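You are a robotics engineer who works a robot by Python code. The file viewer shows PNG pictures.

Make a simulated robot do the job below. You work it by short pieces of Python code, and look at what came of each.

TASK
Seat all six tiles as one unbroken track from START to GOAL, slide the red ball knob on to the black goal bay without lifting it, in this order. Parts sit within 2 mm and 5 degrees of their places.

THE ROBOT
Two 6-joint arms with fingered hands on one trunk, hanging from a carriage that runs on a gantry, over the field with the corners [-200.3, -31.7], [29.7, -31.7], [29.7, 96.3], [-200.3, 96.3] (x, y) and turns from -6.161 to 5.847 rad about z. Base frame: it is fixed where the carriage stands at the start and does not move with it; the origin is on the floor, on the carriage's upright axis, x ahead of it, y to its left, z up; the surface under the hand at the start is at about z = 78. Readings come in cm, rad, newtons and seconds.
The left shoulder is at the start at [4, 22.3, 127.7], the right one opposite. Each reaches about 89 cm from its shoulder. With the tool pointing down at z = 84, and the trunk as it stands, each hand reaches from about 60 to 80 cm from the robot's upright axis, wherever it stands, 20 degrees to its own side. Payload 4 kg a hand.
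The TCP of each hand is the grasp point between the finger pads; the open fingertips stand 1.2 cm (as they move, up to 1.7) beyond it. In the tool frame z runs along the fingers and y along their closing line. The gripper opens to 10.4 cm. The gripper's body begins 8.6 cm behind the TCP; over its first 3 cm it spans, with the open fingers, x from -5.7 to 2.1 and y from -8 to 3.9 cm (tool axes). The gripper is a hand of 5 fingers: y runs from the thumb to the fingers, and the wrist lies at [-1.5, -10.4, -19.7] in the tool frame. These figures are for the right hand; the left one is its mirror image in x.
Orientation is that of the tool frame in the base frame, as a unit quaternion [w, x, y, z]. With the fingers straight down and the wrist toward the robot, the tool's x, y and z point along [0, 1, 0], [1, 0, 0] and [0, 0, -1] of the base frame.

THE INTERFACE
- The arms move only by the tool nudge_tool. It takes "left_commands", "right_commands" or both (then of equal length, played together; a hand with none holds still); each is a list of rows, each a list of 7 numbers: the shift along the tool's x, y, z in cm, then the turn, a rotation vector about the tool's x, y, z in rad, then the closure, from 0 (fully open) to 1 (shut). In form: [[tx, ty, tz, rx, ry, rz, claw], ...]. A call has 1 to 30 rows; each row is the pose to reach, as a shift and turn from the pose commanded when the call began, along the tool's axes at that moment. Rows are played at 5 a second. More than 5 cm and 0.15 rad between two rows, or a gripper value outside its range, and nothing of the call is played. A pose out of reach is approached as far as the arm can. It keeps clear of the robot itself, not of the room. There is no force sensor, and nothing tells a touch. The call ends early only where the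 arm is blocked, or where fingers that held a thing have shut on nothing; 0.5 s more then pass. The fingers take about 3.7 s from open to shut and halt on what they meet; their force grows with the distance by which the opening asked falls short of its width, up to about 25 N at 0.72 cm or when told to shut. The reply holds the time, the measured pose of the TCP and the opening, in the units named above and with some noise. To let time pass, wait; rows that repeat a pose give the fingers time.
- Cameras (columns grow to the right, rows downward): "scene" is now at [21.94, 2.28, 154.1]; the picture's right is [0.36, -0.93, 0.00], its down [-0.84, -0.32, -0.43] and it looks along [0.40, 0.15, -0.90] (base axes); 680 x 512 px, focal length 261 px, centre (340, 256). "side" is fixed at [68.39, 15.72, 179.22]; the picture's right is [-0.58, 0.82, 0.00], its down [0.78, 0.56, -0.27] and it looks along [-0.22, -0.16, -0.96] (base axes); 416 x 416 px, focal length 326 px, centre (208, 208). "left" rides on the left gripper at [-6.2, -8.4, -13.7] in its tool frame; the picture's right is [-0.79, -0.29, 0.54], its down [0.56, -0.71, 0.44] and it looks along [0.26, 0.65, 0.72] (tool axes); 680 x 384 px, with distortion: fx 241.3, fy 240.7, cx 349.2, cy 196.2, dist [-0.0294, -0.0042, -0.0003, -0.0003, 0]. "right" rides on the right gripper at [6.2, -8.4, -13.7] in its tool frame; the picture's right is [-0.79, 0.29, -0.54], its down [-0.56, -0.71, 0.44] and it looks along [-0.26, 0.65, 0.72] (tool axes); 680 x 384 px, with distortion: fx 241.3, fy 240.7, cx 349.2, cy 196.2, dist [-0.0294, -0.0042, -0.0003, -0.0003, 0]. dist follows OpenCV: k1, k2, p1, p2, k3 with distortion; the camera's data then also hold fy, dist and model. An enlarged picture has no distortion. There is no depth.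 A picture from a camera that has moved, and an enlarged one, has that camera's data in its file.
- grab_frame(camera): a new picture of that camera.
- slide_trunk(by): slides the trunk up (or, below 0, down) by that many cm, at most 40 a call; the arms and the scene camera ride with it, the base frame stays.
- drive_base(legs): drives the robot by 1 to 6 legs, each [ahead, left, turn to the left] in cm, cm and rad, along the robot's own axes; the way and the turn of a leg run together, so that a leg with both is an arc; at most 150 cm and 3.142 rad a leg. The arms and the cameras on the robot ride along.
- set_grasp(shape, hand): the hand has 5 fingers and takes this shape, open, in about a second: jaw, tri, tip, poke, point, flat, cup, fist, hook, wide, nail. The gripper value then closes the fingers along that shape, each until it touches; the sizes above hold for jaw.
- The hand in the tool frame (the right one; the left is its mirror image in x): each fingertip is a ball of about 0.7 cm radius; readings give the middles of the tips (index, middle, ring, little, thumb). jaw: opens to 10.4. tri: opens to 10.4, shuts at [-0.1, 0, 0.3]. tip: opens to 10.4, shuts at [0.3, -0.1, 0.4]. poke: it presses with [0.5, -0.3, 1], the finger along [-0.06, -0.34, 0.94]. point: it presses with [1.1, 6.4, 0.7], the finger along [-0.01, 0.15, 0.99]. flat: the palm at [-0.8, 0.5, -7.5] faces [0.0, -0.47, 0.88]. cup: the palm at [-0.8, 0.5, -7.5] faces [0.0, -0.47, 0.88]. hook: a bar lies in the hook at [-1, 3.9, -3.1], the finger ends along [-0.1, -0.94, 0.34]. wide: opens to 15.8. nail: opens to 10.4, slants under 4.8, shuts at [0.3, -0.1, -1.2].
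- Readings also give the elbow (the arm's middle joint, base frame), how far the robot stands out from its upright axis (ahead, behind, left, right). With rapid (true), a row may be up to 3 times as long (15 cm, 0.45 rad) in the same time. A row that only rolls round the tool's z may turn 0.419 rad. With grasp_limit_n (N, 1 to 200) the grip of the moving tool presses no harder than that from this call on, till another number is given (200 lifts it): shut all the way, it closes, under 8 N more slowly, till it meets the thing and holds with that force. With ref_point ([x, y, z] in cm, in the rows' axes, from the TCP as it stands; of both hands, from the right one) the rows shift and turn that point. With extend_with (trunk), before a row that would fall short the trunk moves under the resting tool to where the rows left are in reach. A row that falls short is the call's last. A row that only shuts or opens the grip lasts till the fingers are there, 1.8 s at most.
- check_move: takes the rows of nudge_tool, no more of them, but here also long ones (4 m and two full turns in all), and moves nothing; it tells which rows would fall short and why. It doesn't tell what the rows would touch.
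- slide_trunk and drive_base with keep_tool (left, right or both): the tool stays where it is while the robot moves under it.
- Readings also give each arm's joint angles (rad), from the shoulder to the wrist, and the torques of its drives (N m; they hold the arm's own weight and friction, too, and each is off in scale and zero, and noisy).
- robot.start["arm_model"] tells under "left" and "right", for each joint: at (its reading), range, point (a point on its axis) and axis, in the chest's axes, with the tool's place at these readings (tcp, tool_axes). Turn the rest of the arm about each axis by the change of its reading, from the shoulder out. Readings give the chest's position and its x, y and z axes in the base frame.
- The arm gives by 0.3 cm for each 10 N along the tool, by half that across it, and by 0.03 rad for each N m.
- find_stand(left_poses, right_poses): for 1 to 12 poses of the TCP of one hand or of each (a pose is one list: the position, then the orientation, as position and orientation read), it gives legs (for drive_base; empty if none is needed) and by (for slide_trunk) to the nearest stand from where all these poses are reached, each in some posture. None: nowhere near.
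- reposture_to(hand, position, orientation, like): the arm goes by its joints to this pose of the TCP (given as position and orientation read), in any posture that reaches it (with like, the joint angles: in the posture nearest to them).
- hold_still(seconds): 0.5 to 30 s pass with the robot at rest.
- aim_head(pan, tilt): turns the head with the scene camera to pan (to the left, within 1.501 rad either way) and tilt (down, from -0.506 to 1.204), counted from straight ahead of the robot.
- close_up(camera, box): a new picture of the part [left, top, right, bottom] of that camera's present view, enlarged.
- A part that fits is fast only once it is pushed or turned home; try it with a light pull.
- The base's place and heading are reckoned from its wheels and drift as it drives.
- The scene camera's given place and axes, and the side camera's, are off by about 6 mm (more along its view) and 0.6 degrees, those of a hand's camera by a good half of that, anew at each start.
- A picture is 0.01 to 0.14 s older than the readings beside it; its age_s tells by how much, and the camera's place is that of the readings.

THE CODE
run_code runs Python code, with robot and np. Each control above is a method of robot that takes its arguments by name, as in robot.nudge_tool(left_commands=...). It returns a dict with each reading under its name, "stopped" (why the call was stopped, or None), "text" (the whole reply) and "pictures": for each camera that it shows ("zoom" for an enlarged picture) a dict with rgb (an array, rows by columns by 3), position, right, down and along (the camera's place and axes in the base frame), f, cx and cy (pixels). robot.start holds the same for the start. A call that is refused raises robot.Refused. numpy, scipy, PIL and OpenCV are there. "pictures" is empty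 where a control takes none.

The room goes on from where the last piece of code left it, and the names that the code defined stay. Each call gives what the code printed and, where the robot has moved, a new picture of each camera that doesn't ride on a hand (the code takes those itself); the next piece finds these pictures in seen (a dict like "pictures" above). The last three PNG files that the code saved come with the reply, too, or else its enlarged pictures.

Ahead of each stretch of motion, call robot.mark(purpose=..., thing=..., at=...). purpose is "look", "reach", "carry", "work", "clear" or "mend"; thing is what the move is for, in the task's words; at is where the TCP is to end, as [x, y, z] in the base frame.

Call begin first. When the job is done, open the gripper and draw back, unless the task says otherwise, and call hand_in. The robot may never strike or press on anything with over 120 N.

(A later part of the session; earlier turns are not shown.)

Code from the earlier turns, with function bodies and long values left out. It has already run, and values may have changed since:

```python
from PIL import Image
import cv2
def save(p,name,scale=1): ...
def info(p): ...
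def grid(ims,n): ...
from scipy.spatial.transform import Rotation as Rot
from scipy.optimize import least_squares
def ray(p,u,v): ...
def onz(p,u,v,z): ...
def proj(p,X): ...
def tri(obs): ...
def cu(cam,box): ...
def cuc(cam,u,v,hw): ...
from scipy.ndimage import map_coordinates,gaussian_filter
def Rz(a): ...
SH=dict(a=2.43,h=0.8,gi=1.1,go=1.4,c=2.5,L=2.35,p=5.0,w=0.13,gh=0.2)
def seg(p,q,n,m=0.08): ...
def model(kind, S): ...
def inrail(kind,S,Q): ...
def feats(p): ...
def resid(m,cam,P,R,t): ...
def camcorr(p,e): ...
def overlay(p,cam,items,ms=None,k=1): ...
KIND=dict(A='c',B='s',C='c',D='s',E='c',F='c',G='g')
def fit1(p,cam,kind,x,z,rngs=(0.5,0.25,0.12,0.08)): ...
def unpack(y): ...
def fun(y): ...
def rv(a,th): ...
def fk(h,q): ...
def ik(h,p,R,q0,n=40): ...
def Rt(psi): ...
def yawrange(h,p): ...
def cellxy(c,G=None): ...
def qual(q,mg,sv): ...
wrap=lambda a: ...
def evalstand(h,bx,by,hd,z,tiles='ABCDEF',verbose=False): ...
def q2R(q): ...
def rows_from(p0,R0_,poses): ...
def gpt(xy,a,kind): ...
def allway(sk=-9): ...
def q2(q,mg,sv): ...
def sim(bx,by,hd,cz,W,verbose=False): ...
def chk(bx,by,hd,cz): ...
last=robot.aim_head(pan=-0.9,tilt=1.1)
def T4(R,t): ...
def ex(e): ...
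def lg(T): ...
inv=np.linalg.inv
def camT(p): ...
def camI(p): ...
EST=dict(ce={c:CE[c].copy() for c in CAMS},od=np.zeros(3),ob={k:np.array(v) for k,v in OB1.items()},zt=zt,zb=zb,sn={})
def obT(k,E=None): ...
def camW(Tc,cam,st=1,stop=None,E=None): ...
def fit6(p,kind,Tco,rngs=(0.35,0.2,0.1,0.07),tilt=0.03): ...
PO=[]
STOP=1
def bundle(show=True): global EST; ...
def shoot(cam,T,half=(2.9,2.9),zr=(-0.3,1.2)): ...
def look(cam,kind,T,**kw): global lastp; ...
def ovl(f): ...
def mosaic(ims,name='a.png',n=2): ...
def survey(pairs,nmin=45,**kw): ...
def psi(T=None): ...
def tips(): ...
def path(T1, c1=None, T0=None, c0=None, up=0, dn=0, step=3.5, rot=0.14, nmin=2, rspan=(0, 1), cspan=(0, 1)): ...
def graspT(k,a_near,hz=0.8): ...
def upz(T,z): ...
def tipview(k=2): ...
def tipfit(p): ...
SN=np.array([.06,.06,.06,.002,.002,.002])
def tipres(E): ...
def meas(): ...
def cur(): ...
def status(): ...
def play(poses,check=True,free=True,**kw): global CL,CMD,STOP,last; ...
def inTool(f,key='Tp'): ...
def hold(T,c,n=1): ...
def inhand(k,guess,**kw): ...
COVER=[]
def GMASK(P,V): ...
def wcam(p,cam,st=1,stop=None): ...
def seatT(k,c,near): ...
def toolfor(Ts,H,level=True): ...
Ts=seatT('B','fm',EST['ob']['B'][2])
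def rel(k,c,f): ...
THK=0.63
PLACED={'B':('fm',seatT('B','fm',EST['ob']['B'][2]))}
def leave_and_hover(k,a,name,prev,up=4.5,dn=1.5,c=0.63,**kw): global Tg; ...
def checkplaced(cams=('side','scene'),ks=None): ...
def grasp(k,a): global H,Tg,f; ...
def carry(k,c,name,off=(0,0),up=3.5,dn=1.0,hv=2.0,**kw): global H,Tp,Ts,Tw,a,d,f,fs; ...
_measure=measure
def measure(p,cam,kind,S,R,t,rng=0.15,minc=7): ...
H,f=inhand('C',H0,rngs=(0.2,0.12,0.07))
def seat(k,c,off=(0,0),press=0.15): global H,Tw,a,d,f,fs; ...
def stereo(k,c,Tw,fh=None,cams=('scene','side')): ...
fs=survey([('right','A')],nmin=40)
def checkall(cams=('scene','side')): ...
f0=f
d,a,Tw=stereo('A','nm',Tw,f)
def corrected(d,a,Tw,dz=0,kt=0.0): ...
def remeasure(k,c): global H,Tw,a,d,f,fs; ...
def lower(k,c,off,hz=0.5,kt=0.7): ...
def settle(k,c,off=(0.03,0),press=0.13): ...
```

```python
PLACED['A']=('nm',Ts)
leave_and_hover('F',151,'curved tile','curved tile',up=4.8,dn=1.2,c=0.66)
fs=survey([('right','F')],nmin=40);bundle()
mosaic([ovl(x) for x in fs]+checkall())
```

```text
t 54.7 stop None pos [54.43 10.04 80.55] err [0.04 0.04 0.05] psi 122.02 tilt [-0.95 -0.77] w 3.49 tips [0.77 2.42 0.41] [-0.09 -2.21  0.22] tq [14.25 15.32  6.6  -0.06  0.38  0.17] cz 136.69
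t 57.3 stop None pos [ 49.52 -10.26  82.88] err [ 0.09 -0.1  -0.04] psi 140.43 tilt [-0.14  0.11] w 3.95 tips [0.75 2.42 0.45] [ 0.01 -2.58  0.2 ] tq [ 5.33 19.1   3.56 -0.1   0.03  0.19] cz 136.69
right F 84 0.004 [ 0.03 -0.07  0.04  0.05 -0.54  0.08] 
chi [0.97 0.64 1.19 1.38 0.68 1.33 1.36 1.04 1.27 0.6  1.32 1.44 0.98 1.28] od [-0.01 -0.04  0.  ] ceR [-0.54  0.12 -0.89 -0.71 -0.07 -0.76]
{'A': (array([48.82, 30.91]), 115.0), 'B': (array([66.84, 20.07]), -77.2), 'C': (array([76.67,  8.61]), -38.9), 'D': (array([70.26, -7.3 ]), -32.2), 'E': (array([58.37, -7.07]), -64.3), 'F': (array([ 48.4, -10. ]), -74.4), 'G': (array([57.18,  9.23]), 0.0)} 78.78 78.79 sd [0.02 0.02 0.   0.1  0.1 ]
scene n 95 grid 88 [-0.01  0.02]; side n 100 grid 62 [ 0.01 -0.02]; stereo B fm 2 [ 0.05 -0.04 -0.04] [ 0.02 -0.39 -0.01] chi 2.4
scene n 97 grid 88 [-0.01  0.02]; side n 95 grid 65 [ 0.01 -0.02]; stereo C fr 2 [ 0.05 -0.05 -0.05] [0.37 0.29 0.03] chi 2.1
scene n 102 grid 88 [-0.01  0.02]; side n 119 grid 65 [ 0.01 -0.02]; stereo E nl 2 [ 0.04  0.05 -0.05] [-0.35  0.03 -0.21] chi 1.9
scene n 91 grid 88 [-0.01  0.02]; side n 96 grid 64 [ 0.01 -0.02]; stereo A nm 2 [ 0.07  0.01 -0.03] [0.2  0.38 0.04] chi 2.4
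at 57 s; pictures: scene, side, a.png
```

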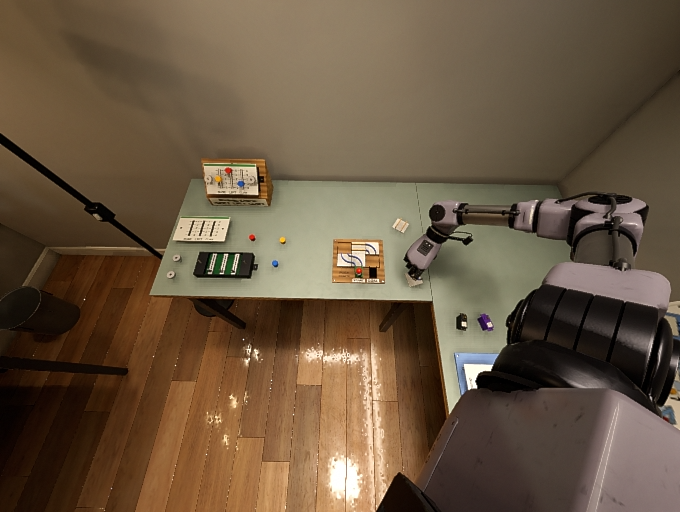

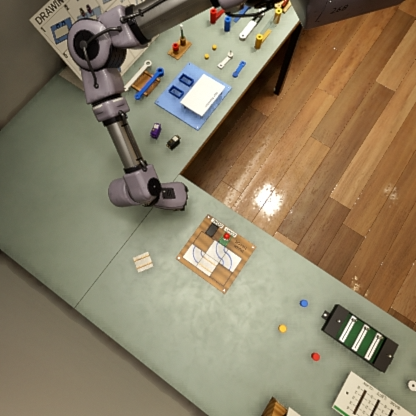

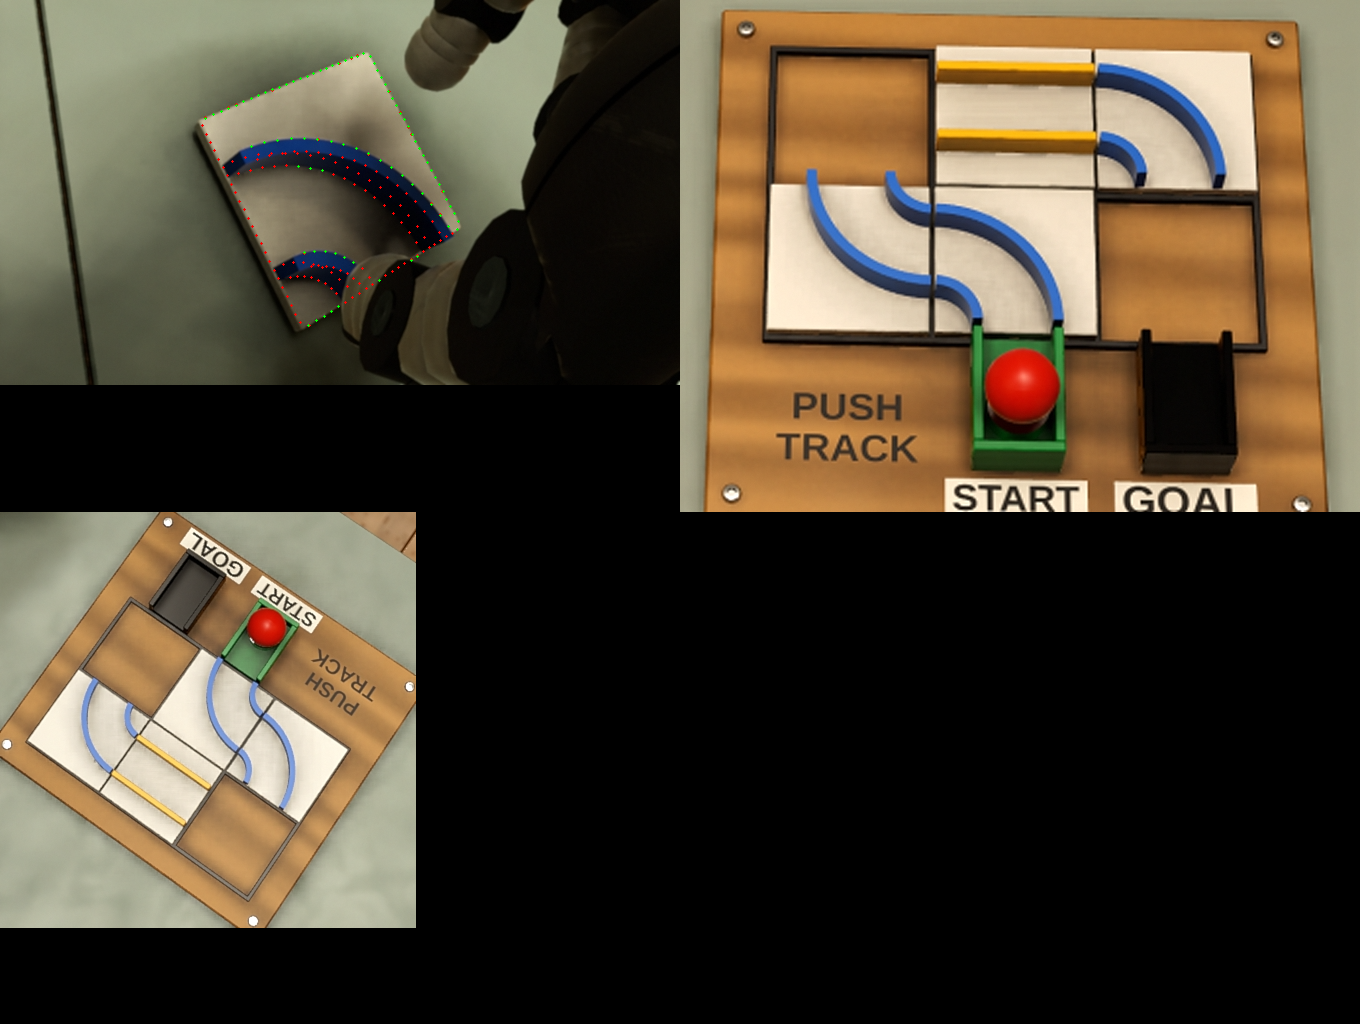

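```python
REF={}
def checkall(cams=('scene','side')):
    COVER[:]=[(c,THK) for c,_ in PLACED.values()]
    for k,(c,Ts) in PLACED.items():
        S=seatT(k,c,np.arctan2(Ts[1,0],Ts[0,0]));o=stereo(k,c,S,cams=cams)
        if o is not None and abs(o[0][2])<0.1: REF[k]=T4(Rz(o[1][2])@S[:3,:3],[*o[2][:2,3],S[2,3]-0.03])
    return [shoot(cam,obT('G')@ex([-2,0,0,0,0,0]),(7.5,7.9))['rgb'] for cam in cams]
import io,contextlib
with contextlib.redirect_stdout(io.StringIO()): checkall()
def register():
    ob=[(o,obT('G')) for o in PO if o['cam']=='right' and o['stop']==STOP and o['ob']=='G']
    for k,T in REF.items():
        g=look('right',KIND[k],T,rngs=(0.25,0.12,0.07))
        if g is not None and g['n']>30 and g['err']<0.015: ob.append((g,T))
    if not ob: print('no landmarks');return
    Tc=camW(ob[0][0]['Tc'],'right');r=least_squares(lambda e:np.concatenate([o['L']@lg(inv(Tc@ex(e)@o['T'])@T)*0.7 for o,T in ob]+[e/SN]),np.zeros(6),loss='soft_l1',f_scale=2)
    EST['sn']['right',STOP]=r.x;print('landmarks',[o['n'] for o,_ in ob],np.linalg.norm(r.fun.reshape(-1,6),axis=1))
def remeasure(k,c,first=False):
    global H,f,fs,d,a,Tw
    if not first:
        H,f=inhand(k,H,rngs=(0.25,0.12,0.07));COVER[-1]=(c,(cur()@H)[2,3]-EST['zb'])
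        fs=survey([('right','G')],nmin=35,rngs=(0.2,0.12,0.07))
    register();d,a,Tw=rel(k,c,f);d,a,Tw=stereo(k,c,Tw,f)
    mosaic([ovl(f),shoot('scene',Tw,(4.5,4.5))['rgb']])
print(last['right_elbow'],list(REF))
grasp('F',151);f0=f
carry('F','fl','curved tile',off=(0.15,0.12),hv=1.9,up=3.8,dn=1.2)
remeasure('F','fl',True)
```

```text
[40.61, -31.04, 124.05] ['B', 'C', 'E', 'A']
local [-0.03  0.02  0.05]
t 60.1 stop None pos [ 49.28 -10.12  79.89] err [-0.13  0.02 -0.04] psi 140.44 tilt [-0.15 -0.04] w 2.62 tips [0.74 1.74 0.35] [ 0.01 -1.97  0.14] tq [ 5.38 19.3   4.01  0.09  0.05  0.24] cz 136.69
in hand n 53 err 0.003 moved [-0.17  0.02 -0.07  0.39 -0.52  1.71] sd [0.06 0.02 0.07 0.63 0.6  0.28] at [0.42 1.   1.22] tilt [-0.52  0.39]
t 64.0 stop None pos [59.18 13.49 82.7 ] err [-0.05  0.04  0.16] psi 33.21 tilt [0.19 0.01] w 2.47 tips [0.7  1.61 0.44] [ 0.12 -2.02  0.21] tq [11.75  9.89  9.64 -1.71  0.96  0.1 ] cz 136.69
in hand n 38 err 0.005 moved [-0.11 -0.06 -0.2  -1.93  1.36 -3.01] sd [0.06 0.02 0.07 1.17 1.14 0.33] at [0.41 1.12 1.42] tilt [-0.94 -1.51]
right G 15 0.002 [-0.03  0.12  0.02 -0.01 -0.09  0.01] REJ
chi [0.97 0.64 1.19 1.38 0.68 1.33 1.36 1.04 1.27 0.6  1.32 1.44 0.98 1.28] od [-0.01 -0.04  0.  ] ceR [-0.54  0.12 -0.89 -0.71 -0.07 -0.76]
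{'A': (array([48.82, 30.91]), 115.0), 'B': (array([66.84, 20.07]), -77.2), 'C': (array([76.67,  8.61]), -38.9), 'D': (array([70.26, -7.3 ]), -32.2), 'E': (array([58.37, -7.07]), -64.3), 'F': (array([ 48.4, -10. ]), -74.4), 'G': (array([57.18,  9.23]), 0.0)} 78.78 78.79 sd [0.02 0.02 0.   0.1  0.1 ]
tile - seat [0.17 0.29 1.85] deg [ 1.56 -0.98 -3.09]
landmarks [42, 82, 102, 76] [2.77 0.75 0.96 0.67 1.89]
tile - seat [0.21 0.18 1.82] deg [ 1.49 -0.99 -3.1 ]
stereo F fl 2 [0.26 0.15 1.82] [ 1.8  -1.27 -3.21] chi 3.2
at 64 s; pictures: scene, side, a.png
```

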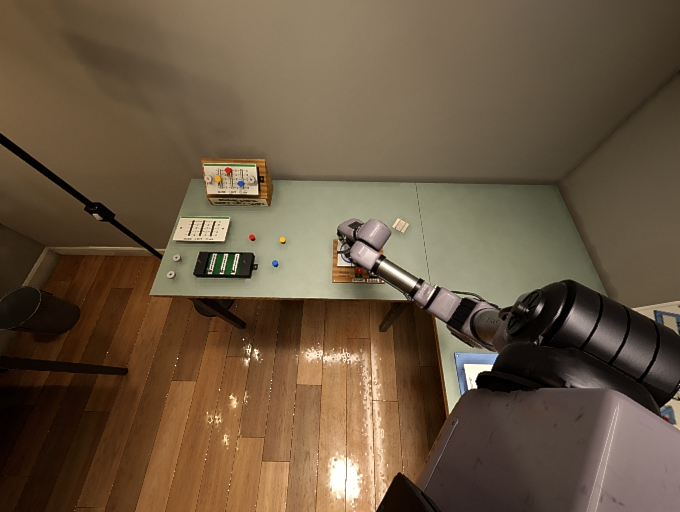

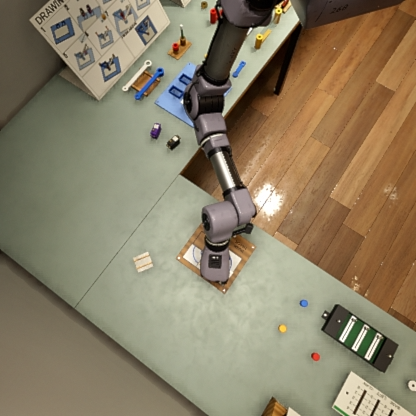

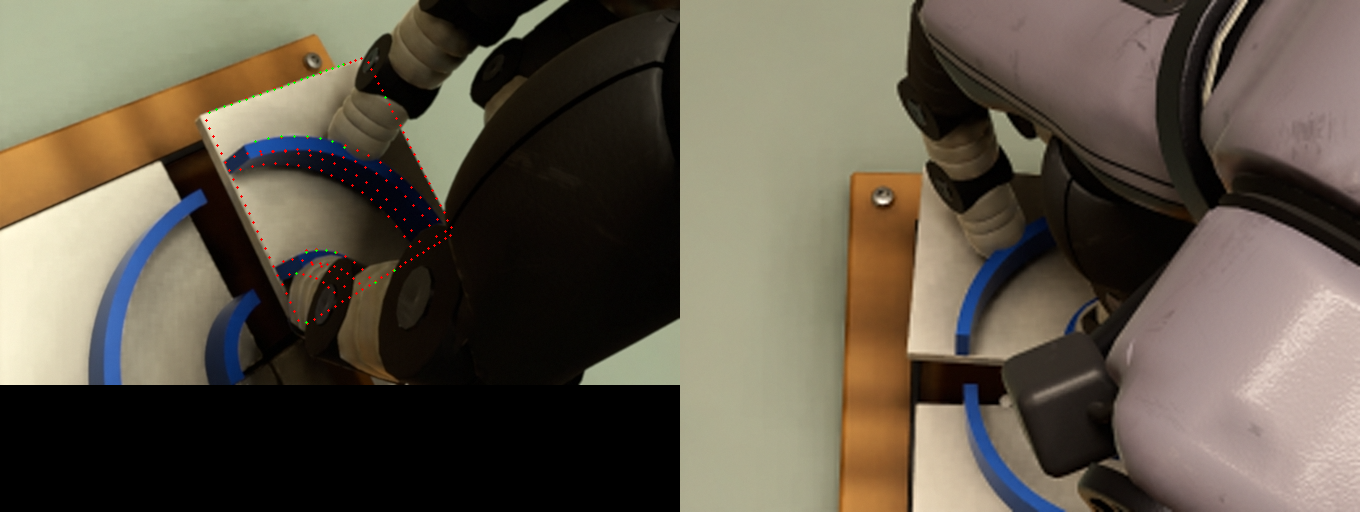

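```python
_feats=feats
def feats(p):
    if '_f' not in p:
        im=gaussian_filter(p['rgb'].astype(float),(0.8,0.8,0));l=gaussian_filter(im.mean(2),18);p['_f']=im*np.clip(85/(l+1),1,2.2)[...,None]
    return p['_f']
remeasure('F','fl')
lower('F','fl',(0.12,0.07),0.55)
Image.fromarray(overlay(dict(rgb=255*(f['p']['rgb']/255.)**0.6),camI(f['p']),[('c',f['Tp'][:3,:3],f['Tp'][:3,3])],[f['m']],2)).save('b.png')
```

```text
in hand n 40 err 0.003 moved [ 0.11  0.03  0.17  0.76 -0.58  0.24] sd [0.08 0.02 0.08 1.1  1.07 0.33] at [0.45 1.01 1.24] tilt [-0.33 -0.78]
right G 15 0.002 [-0.03  0.12  0.02 -0.01 -0.09  0.  ] REJ
landmarks [41, 82, 103, 83] [2.78 0.78 0.97 0.71 1.88]
tile - seat [0.1  0.15 1.99] deg [ 0.74 -0.39 -2.86]
stereo F fl 2 [0.21 0.14 1.9 ] [ 1.74 -1.17 -3.03] chi 3.4
t 65.1 stop None pos [59.24 13.4  81.19] err [ 0.05  0.01 -0.07] psi 36.18 tilt [-0.65 -0.94] w 2.51 tips [0.66 1.64 0.33] [-0.05 -2.    0.17] tq [12.57 10.33  9.   -1.67  1.02  0.19] cz 136.69
in hand n 44 err 0.004 moved [-0.22 -0.03 -0.24 -2.09 -1.19  1.29] sd [0.05 0.01 0.05 0.82 0.77 0.29] at [0.35 1.22 1.48] tilt [ 1.73 -1.63]
right G 12 0.001 [ 0.15  0.   -0.04  0.06  0.07  0.02] REJ
landmarks [35, 75, 100, 78] [2.71 1.   1.06 1.07 1.66]
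tile - seat [0.29 0.09 0.33] deg [1.88 1.77 1.23]
stereo F fl 1 [0.29 0.09 0.34] [1.82 1.74 1.23] chi 0.0
at 65 s; pictures: scene, side, a.png, b.png
```

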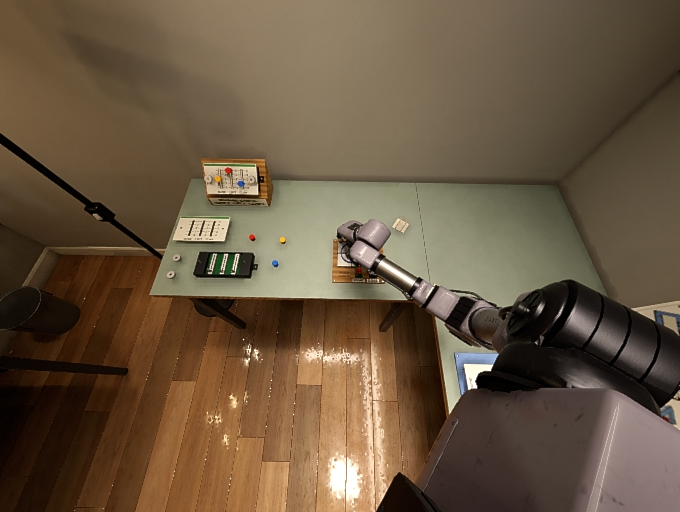

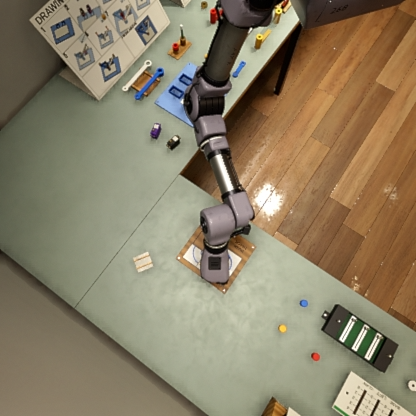

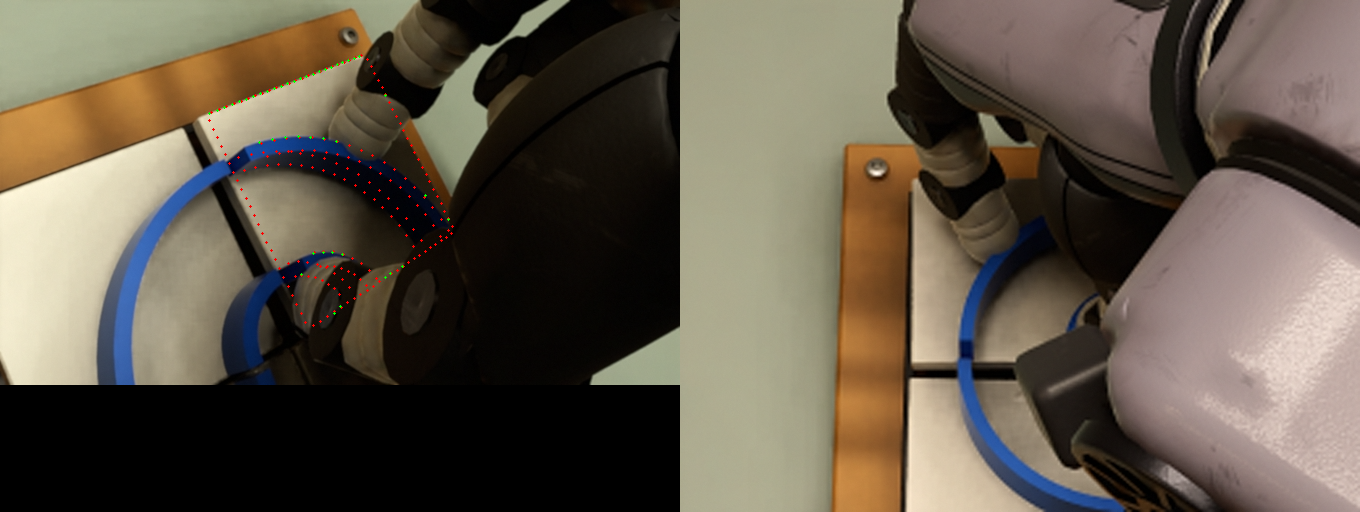

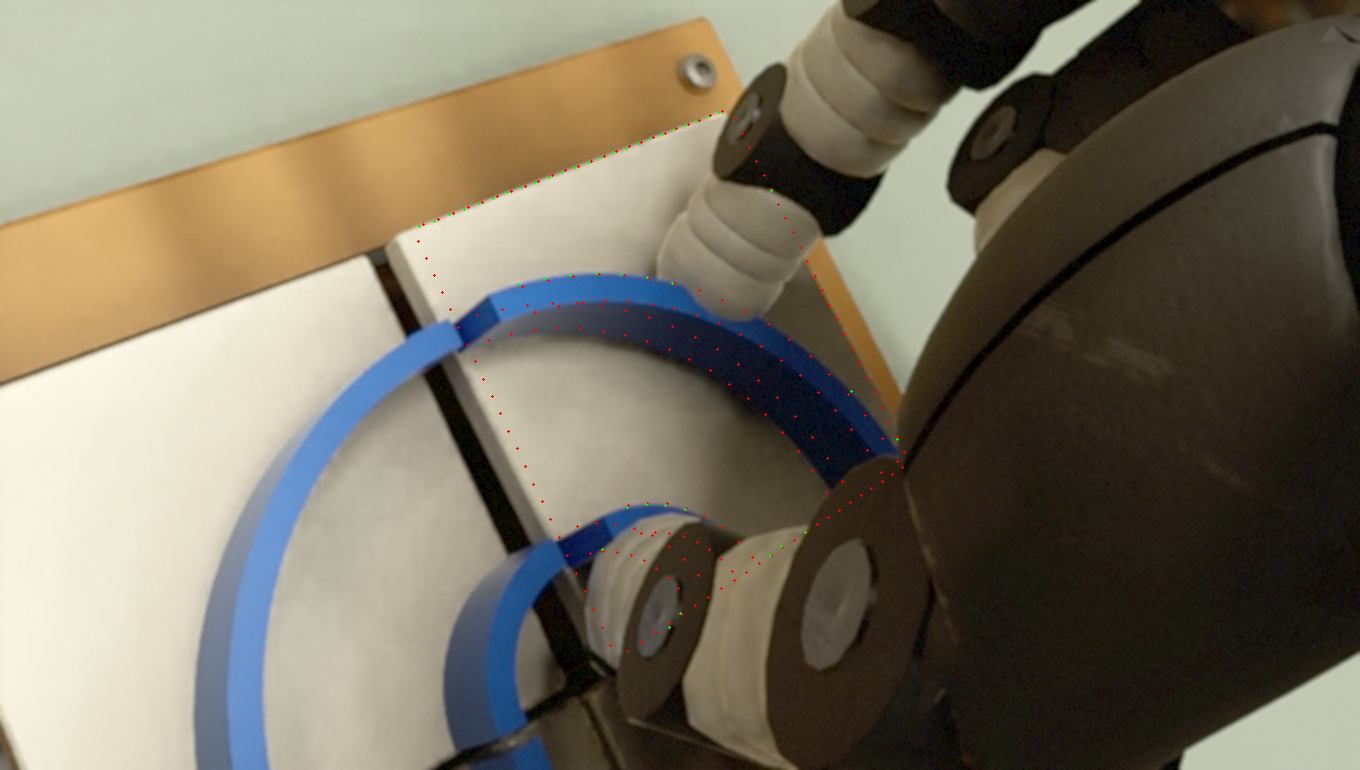

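```python
from matplotlib.path import Path as MP
```

```text
Traceback (most recent call last):
  File "code45", line 2, in <module>
    from matplotlib.path import Path as MP
ModuleNotFoundError: No module named 'matplotlib'
at 65 s; pictures: none, as the robot has not moved
```

```python
pp=f['p'];nrm=lambda L:((np.array(L,float)/2-[pp['cx'],pp['cy']])/pp['f']*1000).astype('float32')
POLY=[nrm([(578,620),(588,560),(620,522),(690,507),(745,527),(805,512),(830,472),(892,443),(892,380),(1000,200),(1360,0),(1360,770),(620,770),(588,670)]),nrm([(648,270),(662,220),(703,175),(716,90),(790,55),(830,0),(1000,0),(880,220),(818,252),(772,323),(720,332),(680,297)])]
_model=model;HANDMASK=False
def model(kind,S):
    M=_model(kind,S)
    if kind=='g': return M
    i=M[3]==0;return [np.concatenate([M[0],M[0][i]-[0,0,0.3]]),np.concatenate([M[1],M[1][i]]),np.concatenate([M[2],M[2][i]]),np.concatenate([M[3],np.full(i.sum(),5)])]
def measure(p,cam,kind,S,R,t,rng=0.15,minc=7):
    if kind=='g': return _measure(p,cam,kind,S,R,t,rng,minc)
    P,T,N,lab=model(kind,S); o=(np.array(cam['position'])-t)@R
    V=o-P;V/=np.linalg.norm(V,axis=1)[:,None];fn=(V*N).sum(1)
    ok=((lab==0)&(fn<0.03))|((lab==1)&(fn<0))|((lab==2)&(fn>0))|((lab==5)&(fn>0.1)&HANDMASK&LOWEDGE)
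    s=np.linspace(0.06,2.2,60)
    for off in(0.02,0.12):
        ok&=~inrail(kind,S,(P+N*off*np.where(lab==0,-1,1)[:,None])[:,None]+V[:,None]*s[None,:,None]).any(1)
    W=P@R.T+t;uv=proj(cam,W);tu=proj(cam,W+0.01*T@R.T)-uv;n=np.c_[-tu[:,1],tu[:,0]];n/=np.linalg.norm(n,axis=1)[:,None]
    n*=np.sign(((proj(cam,W+0.01*N@R.T)-uv)*n).sum(1))[:,None]
    dep=(W-cam['position'])@cam['along'];sc_=cam['f']/np.maximum(dep,1);im=feats(p);H,Wd=im.shape[:2];out=[]
    white=lambda c:c[0]>40 and c[0]>=c[1]-1 and c[2]>0.54*c[0]
    for i in np.where(ok&(dep>3))[0]:
        r=max(3,rng*sc_[i]);k=int(max(2.5,0.05*sc_[i])*2);s=np.arange(-r-k/2,r+k/2+.01,0.5);q=uv[i]+s[:,None]*n[i]
        if q.min()<1 or q[:,0].max()>Wd-2 or q[:,1].max()>H-2: continue
        c=np.stack([map_coordinates(im[...,j],[q[:,1]-.5,q[:,0]-.5],order=1) for j in range(3)],1)
        if lab[i]==0:
            f=c[:,0]*.5+c[:,2]*.5
            if c[-1,2]<0.5*c[-1,0] and c[-1,0]>0.9*c[0,0]: f=c[:,2]-c[:,0]
        elif lab[i]==5: f=c[:,0]*.5+c[:,2]*.5
        else: f=-c[:,0] if kind=='c' else -c[:,2]
        g=-(np.gradient(gaussian_filter(f,1.2)));g2=g.copy();g2[:k]=-1e9;g2[-k:]=-1e9;j=int(np.argmax(g2))
        if j<=k or j>=len(s)-k-1: continue
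        ci,co=c[j-k],c[j+k]
        if f[j-k]-f[j+k]<minc: continue
        if lab[i] in(0,5) and not white(ci): continue
        if lab[i]==5 and co[2]>0.45*ci[2]: continue
        if lab[i] in(1,2):
            if kind=='c' and not ci[2]>ci[0]+4: continue
            if kind=='s' and not ci[2]<0.55*ci[0]: continue
            if not(white(co) or(lab[i]==1 and co[1]>co[0] and co[1]>co[2])): continue
        d=0.5*(g[j-1]-g[j+1])/(g[j-1]-2*g[j]+g[j+1]-1e-9);x=uv[i]+(s[j]+0.5*np.clip(d,-1,1))*n[i]
        if HANDMASK and any(cv2.pointPolygonTest(Q,(float((x[0]-p['cx'])/p['f']*1000),float((x[1]-p['cy'])/p['f']*1000)),False)>0 for Q in POLY): continue
        out.append((i,*x,*n[i],sc_[i]))
    return np.array(out).reshape(-1,6)
LOWEDGE=True;_inhand=inhand
def inhand(k,guess,**kw):
    global HANDMASK
    HANDMASK=True
    try: return _inhand(k,guess,**kw)
    finally: HANDMASK=False
H,f=inhand('F',inTool(f0));remeasure('F','fl')
Image.fromarray(overlay(dict(rgb=255*(f['p']['rgb']/255.)**0.6),camI(f['p']),[('c',f['Tp'][:3,:3],f['Tp'][:3,3])],[f['m']],2)).save('b.png')
```

```text
in hand n 51 err 0.003 moved [ 0.02 -0.01  0.04 -2.04 -4.68 -0.47] sd [0.1  0.02 0.1  0.5  1.62 0.37] at [0.44 0.99 1.17] tilt [ 5.99 -0.17]
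in hand n 47 err 0.003 moved [ 0.01  0.    0.02 -0.03 -0.01 -0.01] sd [0.1  0.02 0.11 0.57 1.84 0.4 ] at [0.44 0.98 1.16] tilt [ 6.01 -0.2 ]
right G 12 0.001 [ 0.15  0.   -0.04  0.1   0.08  0.04] REJ
landmarks [35, 75, 100, 78] [2.67 1.   1.06 1.07 1.66]
tile - seat [0.04 0.03 0.66] deg [0.57 6.08 2.16]
stereo F fl 2 [0.08 0.05 0.59] [1.03 4.47 1.53] chi 3.7
at 65 s; pictures: a.png, b.png
```

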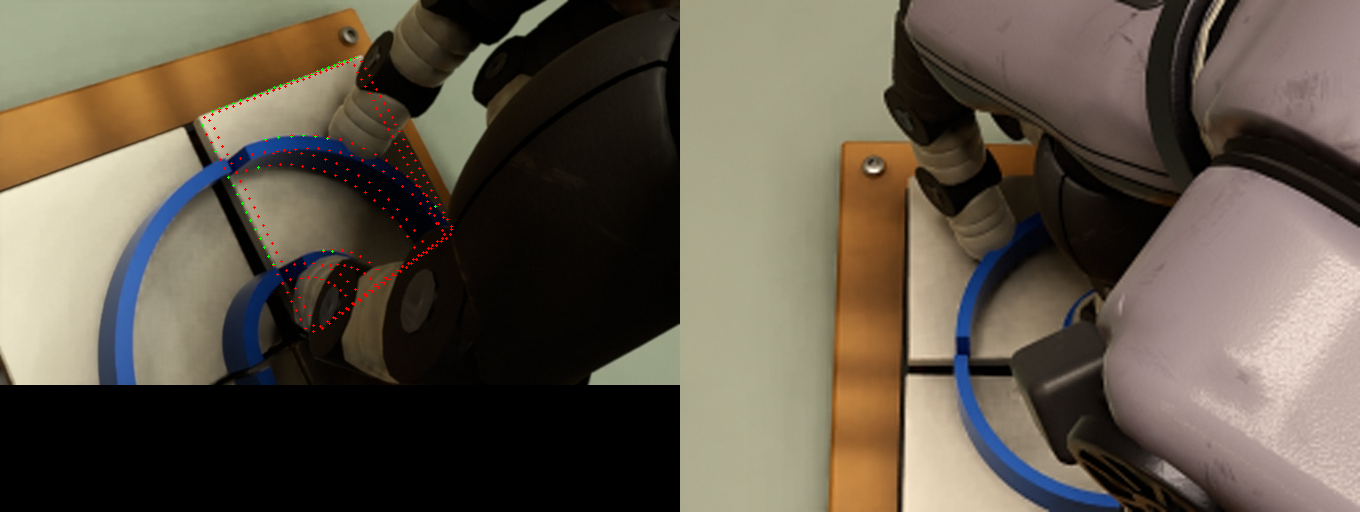

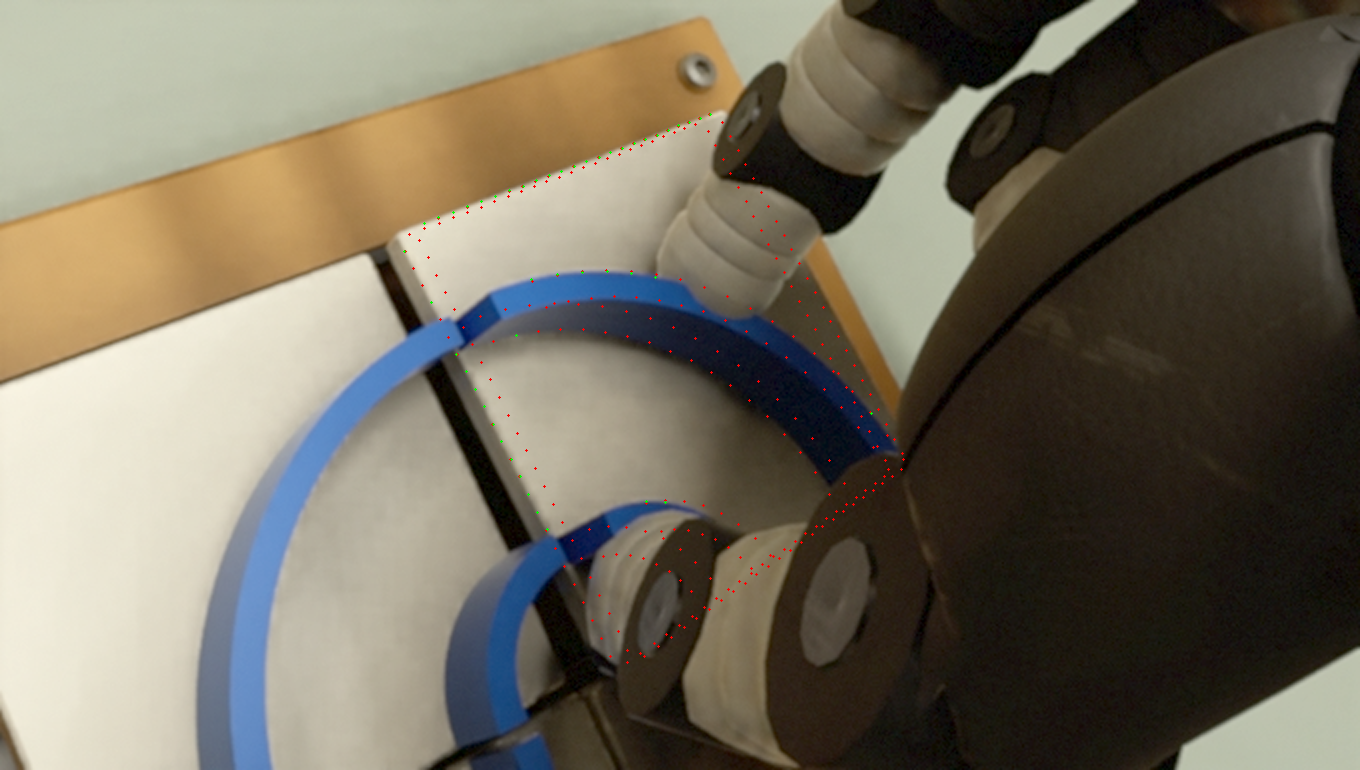

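```python
def feats2(p):
    if '_g' not in p: p['_g']=np.log(gaussian_filter(p['rgb'].astype(float),(0.9,0.9,0))+25)
    return p['_g']
_measure2=measure
def measure(p,cam,kind,S,R,t,rng=0.15,minc=7):
    m=_measure2(p,cam,kind,S,R,t,rng,minc)
    if kind=='g' or not HANDMASK: return m
    P,T,N,lab=model(kind,S);V=(np.array(cam['position'])-t)@R-P;V/=np.linalg.norm(V,axis=1)[:,None];fn=(V*N).sum(1)
    ok=((lab==0)&(fn<0.03))|((lab==1)&(fn<0))|((lab==2)&(fn>0));s=np.linspace(0.06,2.2,60)
    for off in(0.02,0.12): ok&=~inrail(kind,S,(P+N*off*np.where(lab==0,-1,1)[:,None])[:,None]+V[:,None]*s[None,:,None]).any(1)
    ok[m[:,0].astype(int)]=False
    W=P@R.T+t;uv=proj(cam,W);tu=proj(cam,W+0.01*T@R.T)-uv;tu/=np.linalg.norm(tu,axis=1)[:,None];n=np.c_[-tu[:,1],tu[:,0]];n*=np.sign(((proj(cam,W+0.01*N@R.T)-uv)*n).sum(1))[:,None]
    sc_=cam['f']/((W-cam['position'])@cam['along']);im=feats(p);out=list(m)
    for i in np.where(ok)[0]:
        r=max(3,rng*sc_[i]);k=6;s=np.arange(-r-3,r+3.01,0.5)
        c=np.mean([np.stack([map_coordinates(im[...,j],((uv[i]+s[:,None]*n[i]+w*tu[i])[:,::-1]-.5).T,order=1,mode='nearest') for j in range(3)],1) for w in(-2,0,2)],0)
        f=(c[:,2]-c[:,0]) if(lab[i]==0 or kind=='c') else(c[:,0]*0.7-c[:,2])
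        g=-np.gradient(gaussian_filter(f,1.5));j=k+int(np.argmax(g[k:-k]))
        if j<=k or j>=len(s)-k-1 or f[j-k]-f[j+k]<9: continue
        x=uv[i]+s[j]*n[i]
        if any(cv2.pointPolygonTest(Q,(float((x[0]-p['cx'])/p['f']*1000),float((x[1]-p['cy'])/p['f']*1000)),False)>0 for Q in POLY): continue
        out.append((i,*x,*n[i],sc_[i]))
    return np.array(out).reshape(-1,6)
LOWEDGE=False
H,f=inhand('F',inTool(f0));remeasure('F','fl')
Image.fromarray(overlay(dict(rgb=255*(f['p']['rgb']/255.)**0.6),camI(f['p']),[('c',f['Tp'][:3,:3],f['Tp'][:3,3])],[f['m']],2)).save('b.png')
p=shoot('scene',Tw,(3.2,3.2));cm=wcam(p,'scene');Image.fromarray(overlay(p,cm,[('c',Tw[:3,:3],Tw[:3,3]),('c',REF['E'][:3,:3],REF['E'][:3,3])],k=2)).save('a.png')
```

```text
in hand n 63 err 0.002 moved [ 0.11 -0.02  0.1   0.02 -1.   -1.25] sd [0.06 0.02 0.08 0.65 0.68 0.28] at [0.5  0.92 1.11] tilt [2.22 1.7 ]
in hand n 63 err 0.001 moved [ 0.    0.    0.    0.   -0.03  0.  ] sd [0.06 0.02 0.08 0.65 0.68 0.28] at [0.5  0.91 1.11] tilt [2.26 1.71]
right G 12 0.001 [ 0.15  0.   -0.04  0.08  0.08  0.03] REJ
landmarks [35, 75, 101, 79] [2.67 1.   1.06 1.08 1.66]
tile - seat [-0.04  0.04  0.71] deg [-1.44  2.35  1.47]
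stereo F fl 2 [-0.04  0.05  0.7 ] [-1.25  2.34  1.27] chi 1.7
at 65 s; pictures: b.png, a.png
```

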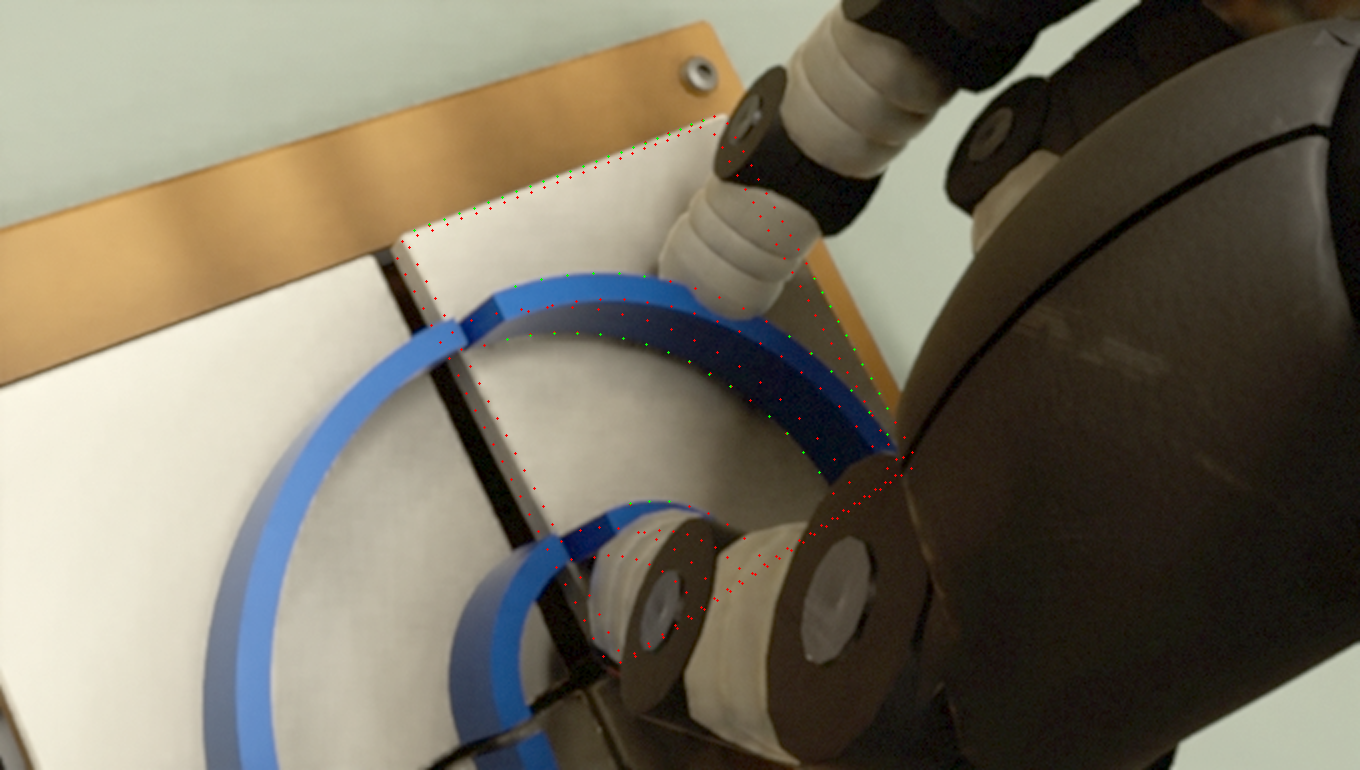

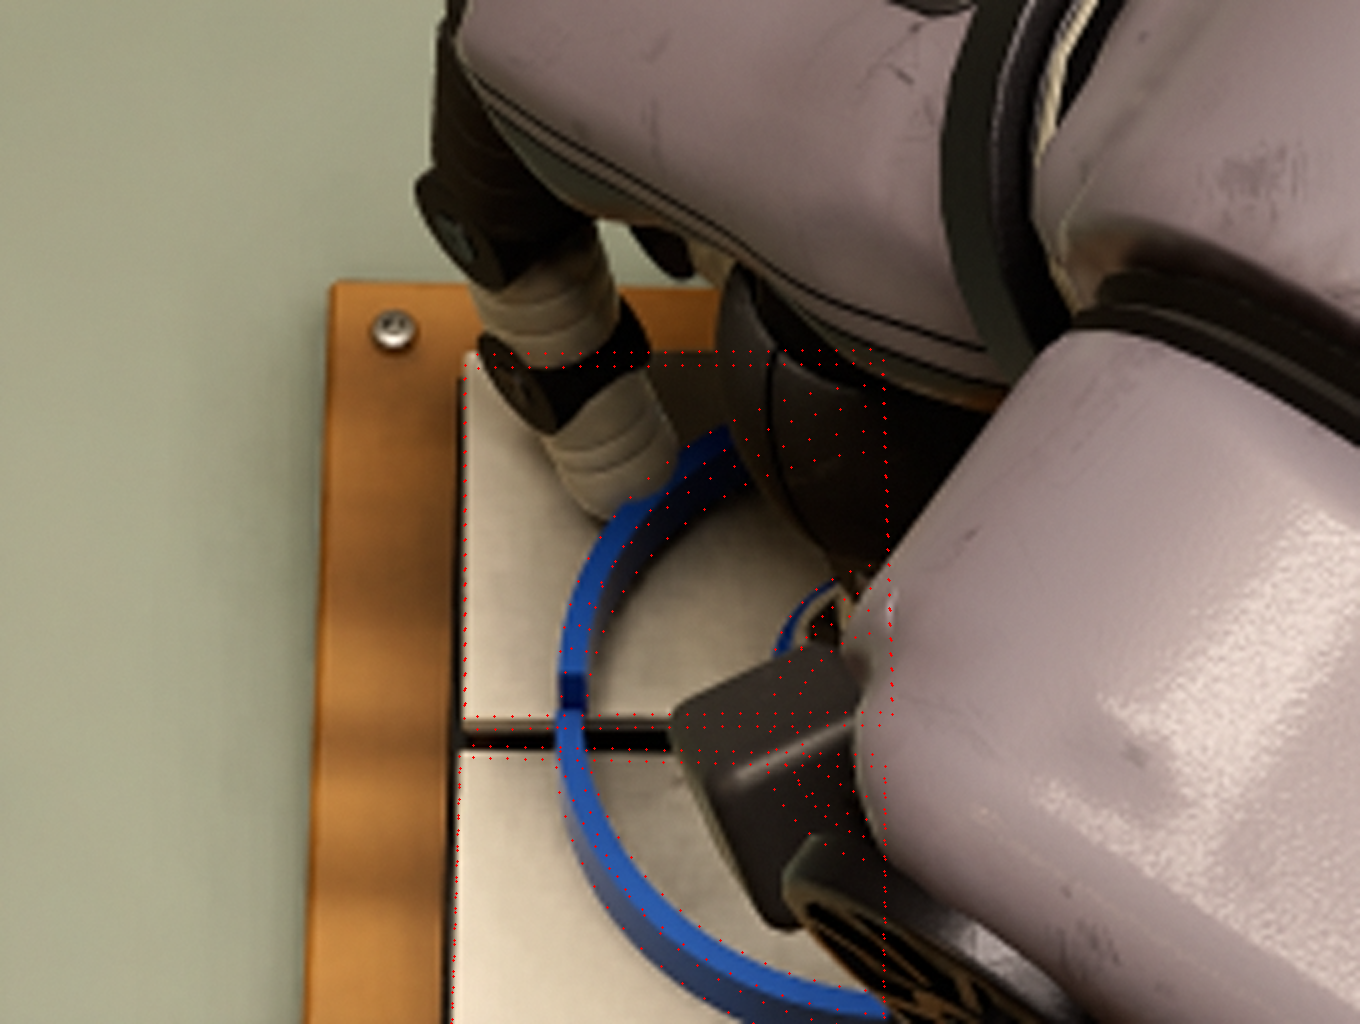

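```python
def ovall(k=2):
    p=cuc('right',300,265,105);Tc=camW(camT(p),'right',1,STOP);its=[(f['kind'],f['Tp'])]+[(KIND[j],inv(Tc)@T) for j,T in REF.items()]
    im=cv2.resize((255*(p['rgb']/255.)**0.7).astype('uint8'),None,fx=k,fy=k,interpolation=cv2.INTER_CUBIC)
    for j,(kd,T) in enumerate(its):
        P,_,_,lab=model(kd,SH)
        for u,v in proj(camI(p),P[lab<2]@T[:3,:3].T+T[:3,3]):
            if abs(u)<3000 and abs(v)<3000: cv2.circle(im,(int(u*k),int(v*k)),1,(255,0,0) if j==0 else(0,200,0),-1)
    return im
Image.fromarray(ovall()).save('a.png')
for j in REF:
    g=look('right',KIND[j],REF[j],rngs=(0.25,0.12,0.07));print(j,g['n'],(camW(g['Tc'],'right',1,STOP)@g['Tp'])[:3,3]-REF[j][:3,3],g['sd'][:3])
print(EST['sn']['right',STOP])
```

```text
B 35 [ 0.29 -0.18 -0.36] [0.07 0.1  0.15]
C 75 [ 0.03 -0.01 -0.03] [0.06 0.07 0.09]
E 101 [-0.01  0.   -0.03] [0.01 0.02 0.05]
A 79 [ 0.02 -0.01 -0.04] [0.03 0.03 0.07]
[-0.04  0.01 -0.07 -0.   -0.    0.  ]
at 65 s; pictures: a.png
```

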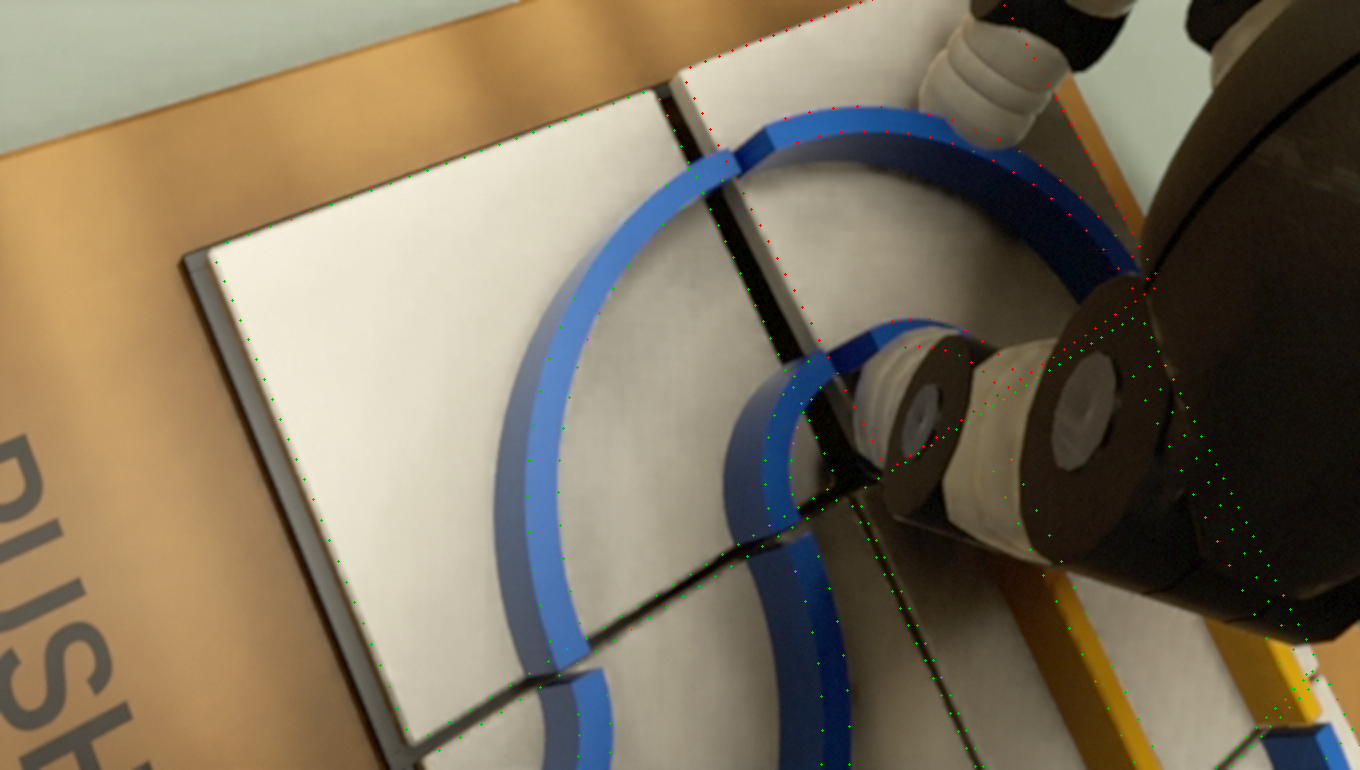

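```python
T1=corrected(d,a*[1,1,0.8],Tw,0.42,0.8);T1[:2,3]+=[0.06,0.02]
play(path(T1,nmin=2),free=False);remeasure('F','fl');Image.fromarray(ovall()).save('b.png')
```

```text
t 65.9 stop None pos [59.17 13.27 80.97] err [-0.06 -0.07  0.02] psi 35.32 tilt [ 1.08 -0.48] w 2.51 tips [0.66 1.64 0.33] [-0.05 -2.    0.17] tq [12.56  9.88 10.1  -1.8   1.07  0.23] cz 136.69
in hand n 62 err 0.003 moved [ 0.01  0.    0.01  0.18 -0.01 -0.04] sd [0.06 0.02 0.08 0.65 0.68 0.29] at [0.5 0.9 1.1] tilt [0.42 0.86]
right G 12 0.001 [-0.03 -0.    0.    0.06 -0.01  0.03] REJ
landmarks [33, 78, 99, 78] [2.69 0.86 1.62 0.87 1.41]
tile - seat [-0.02 -0.06  0.47] deg [-0.99  0.48  0.6 ]
stereo F fl 2 [ 0.06 -0.05  0.39] [-0.19 -0.34  0.4 ] chi 3.6
at 66 s; pictures: scene, side, a.png, b.png
```

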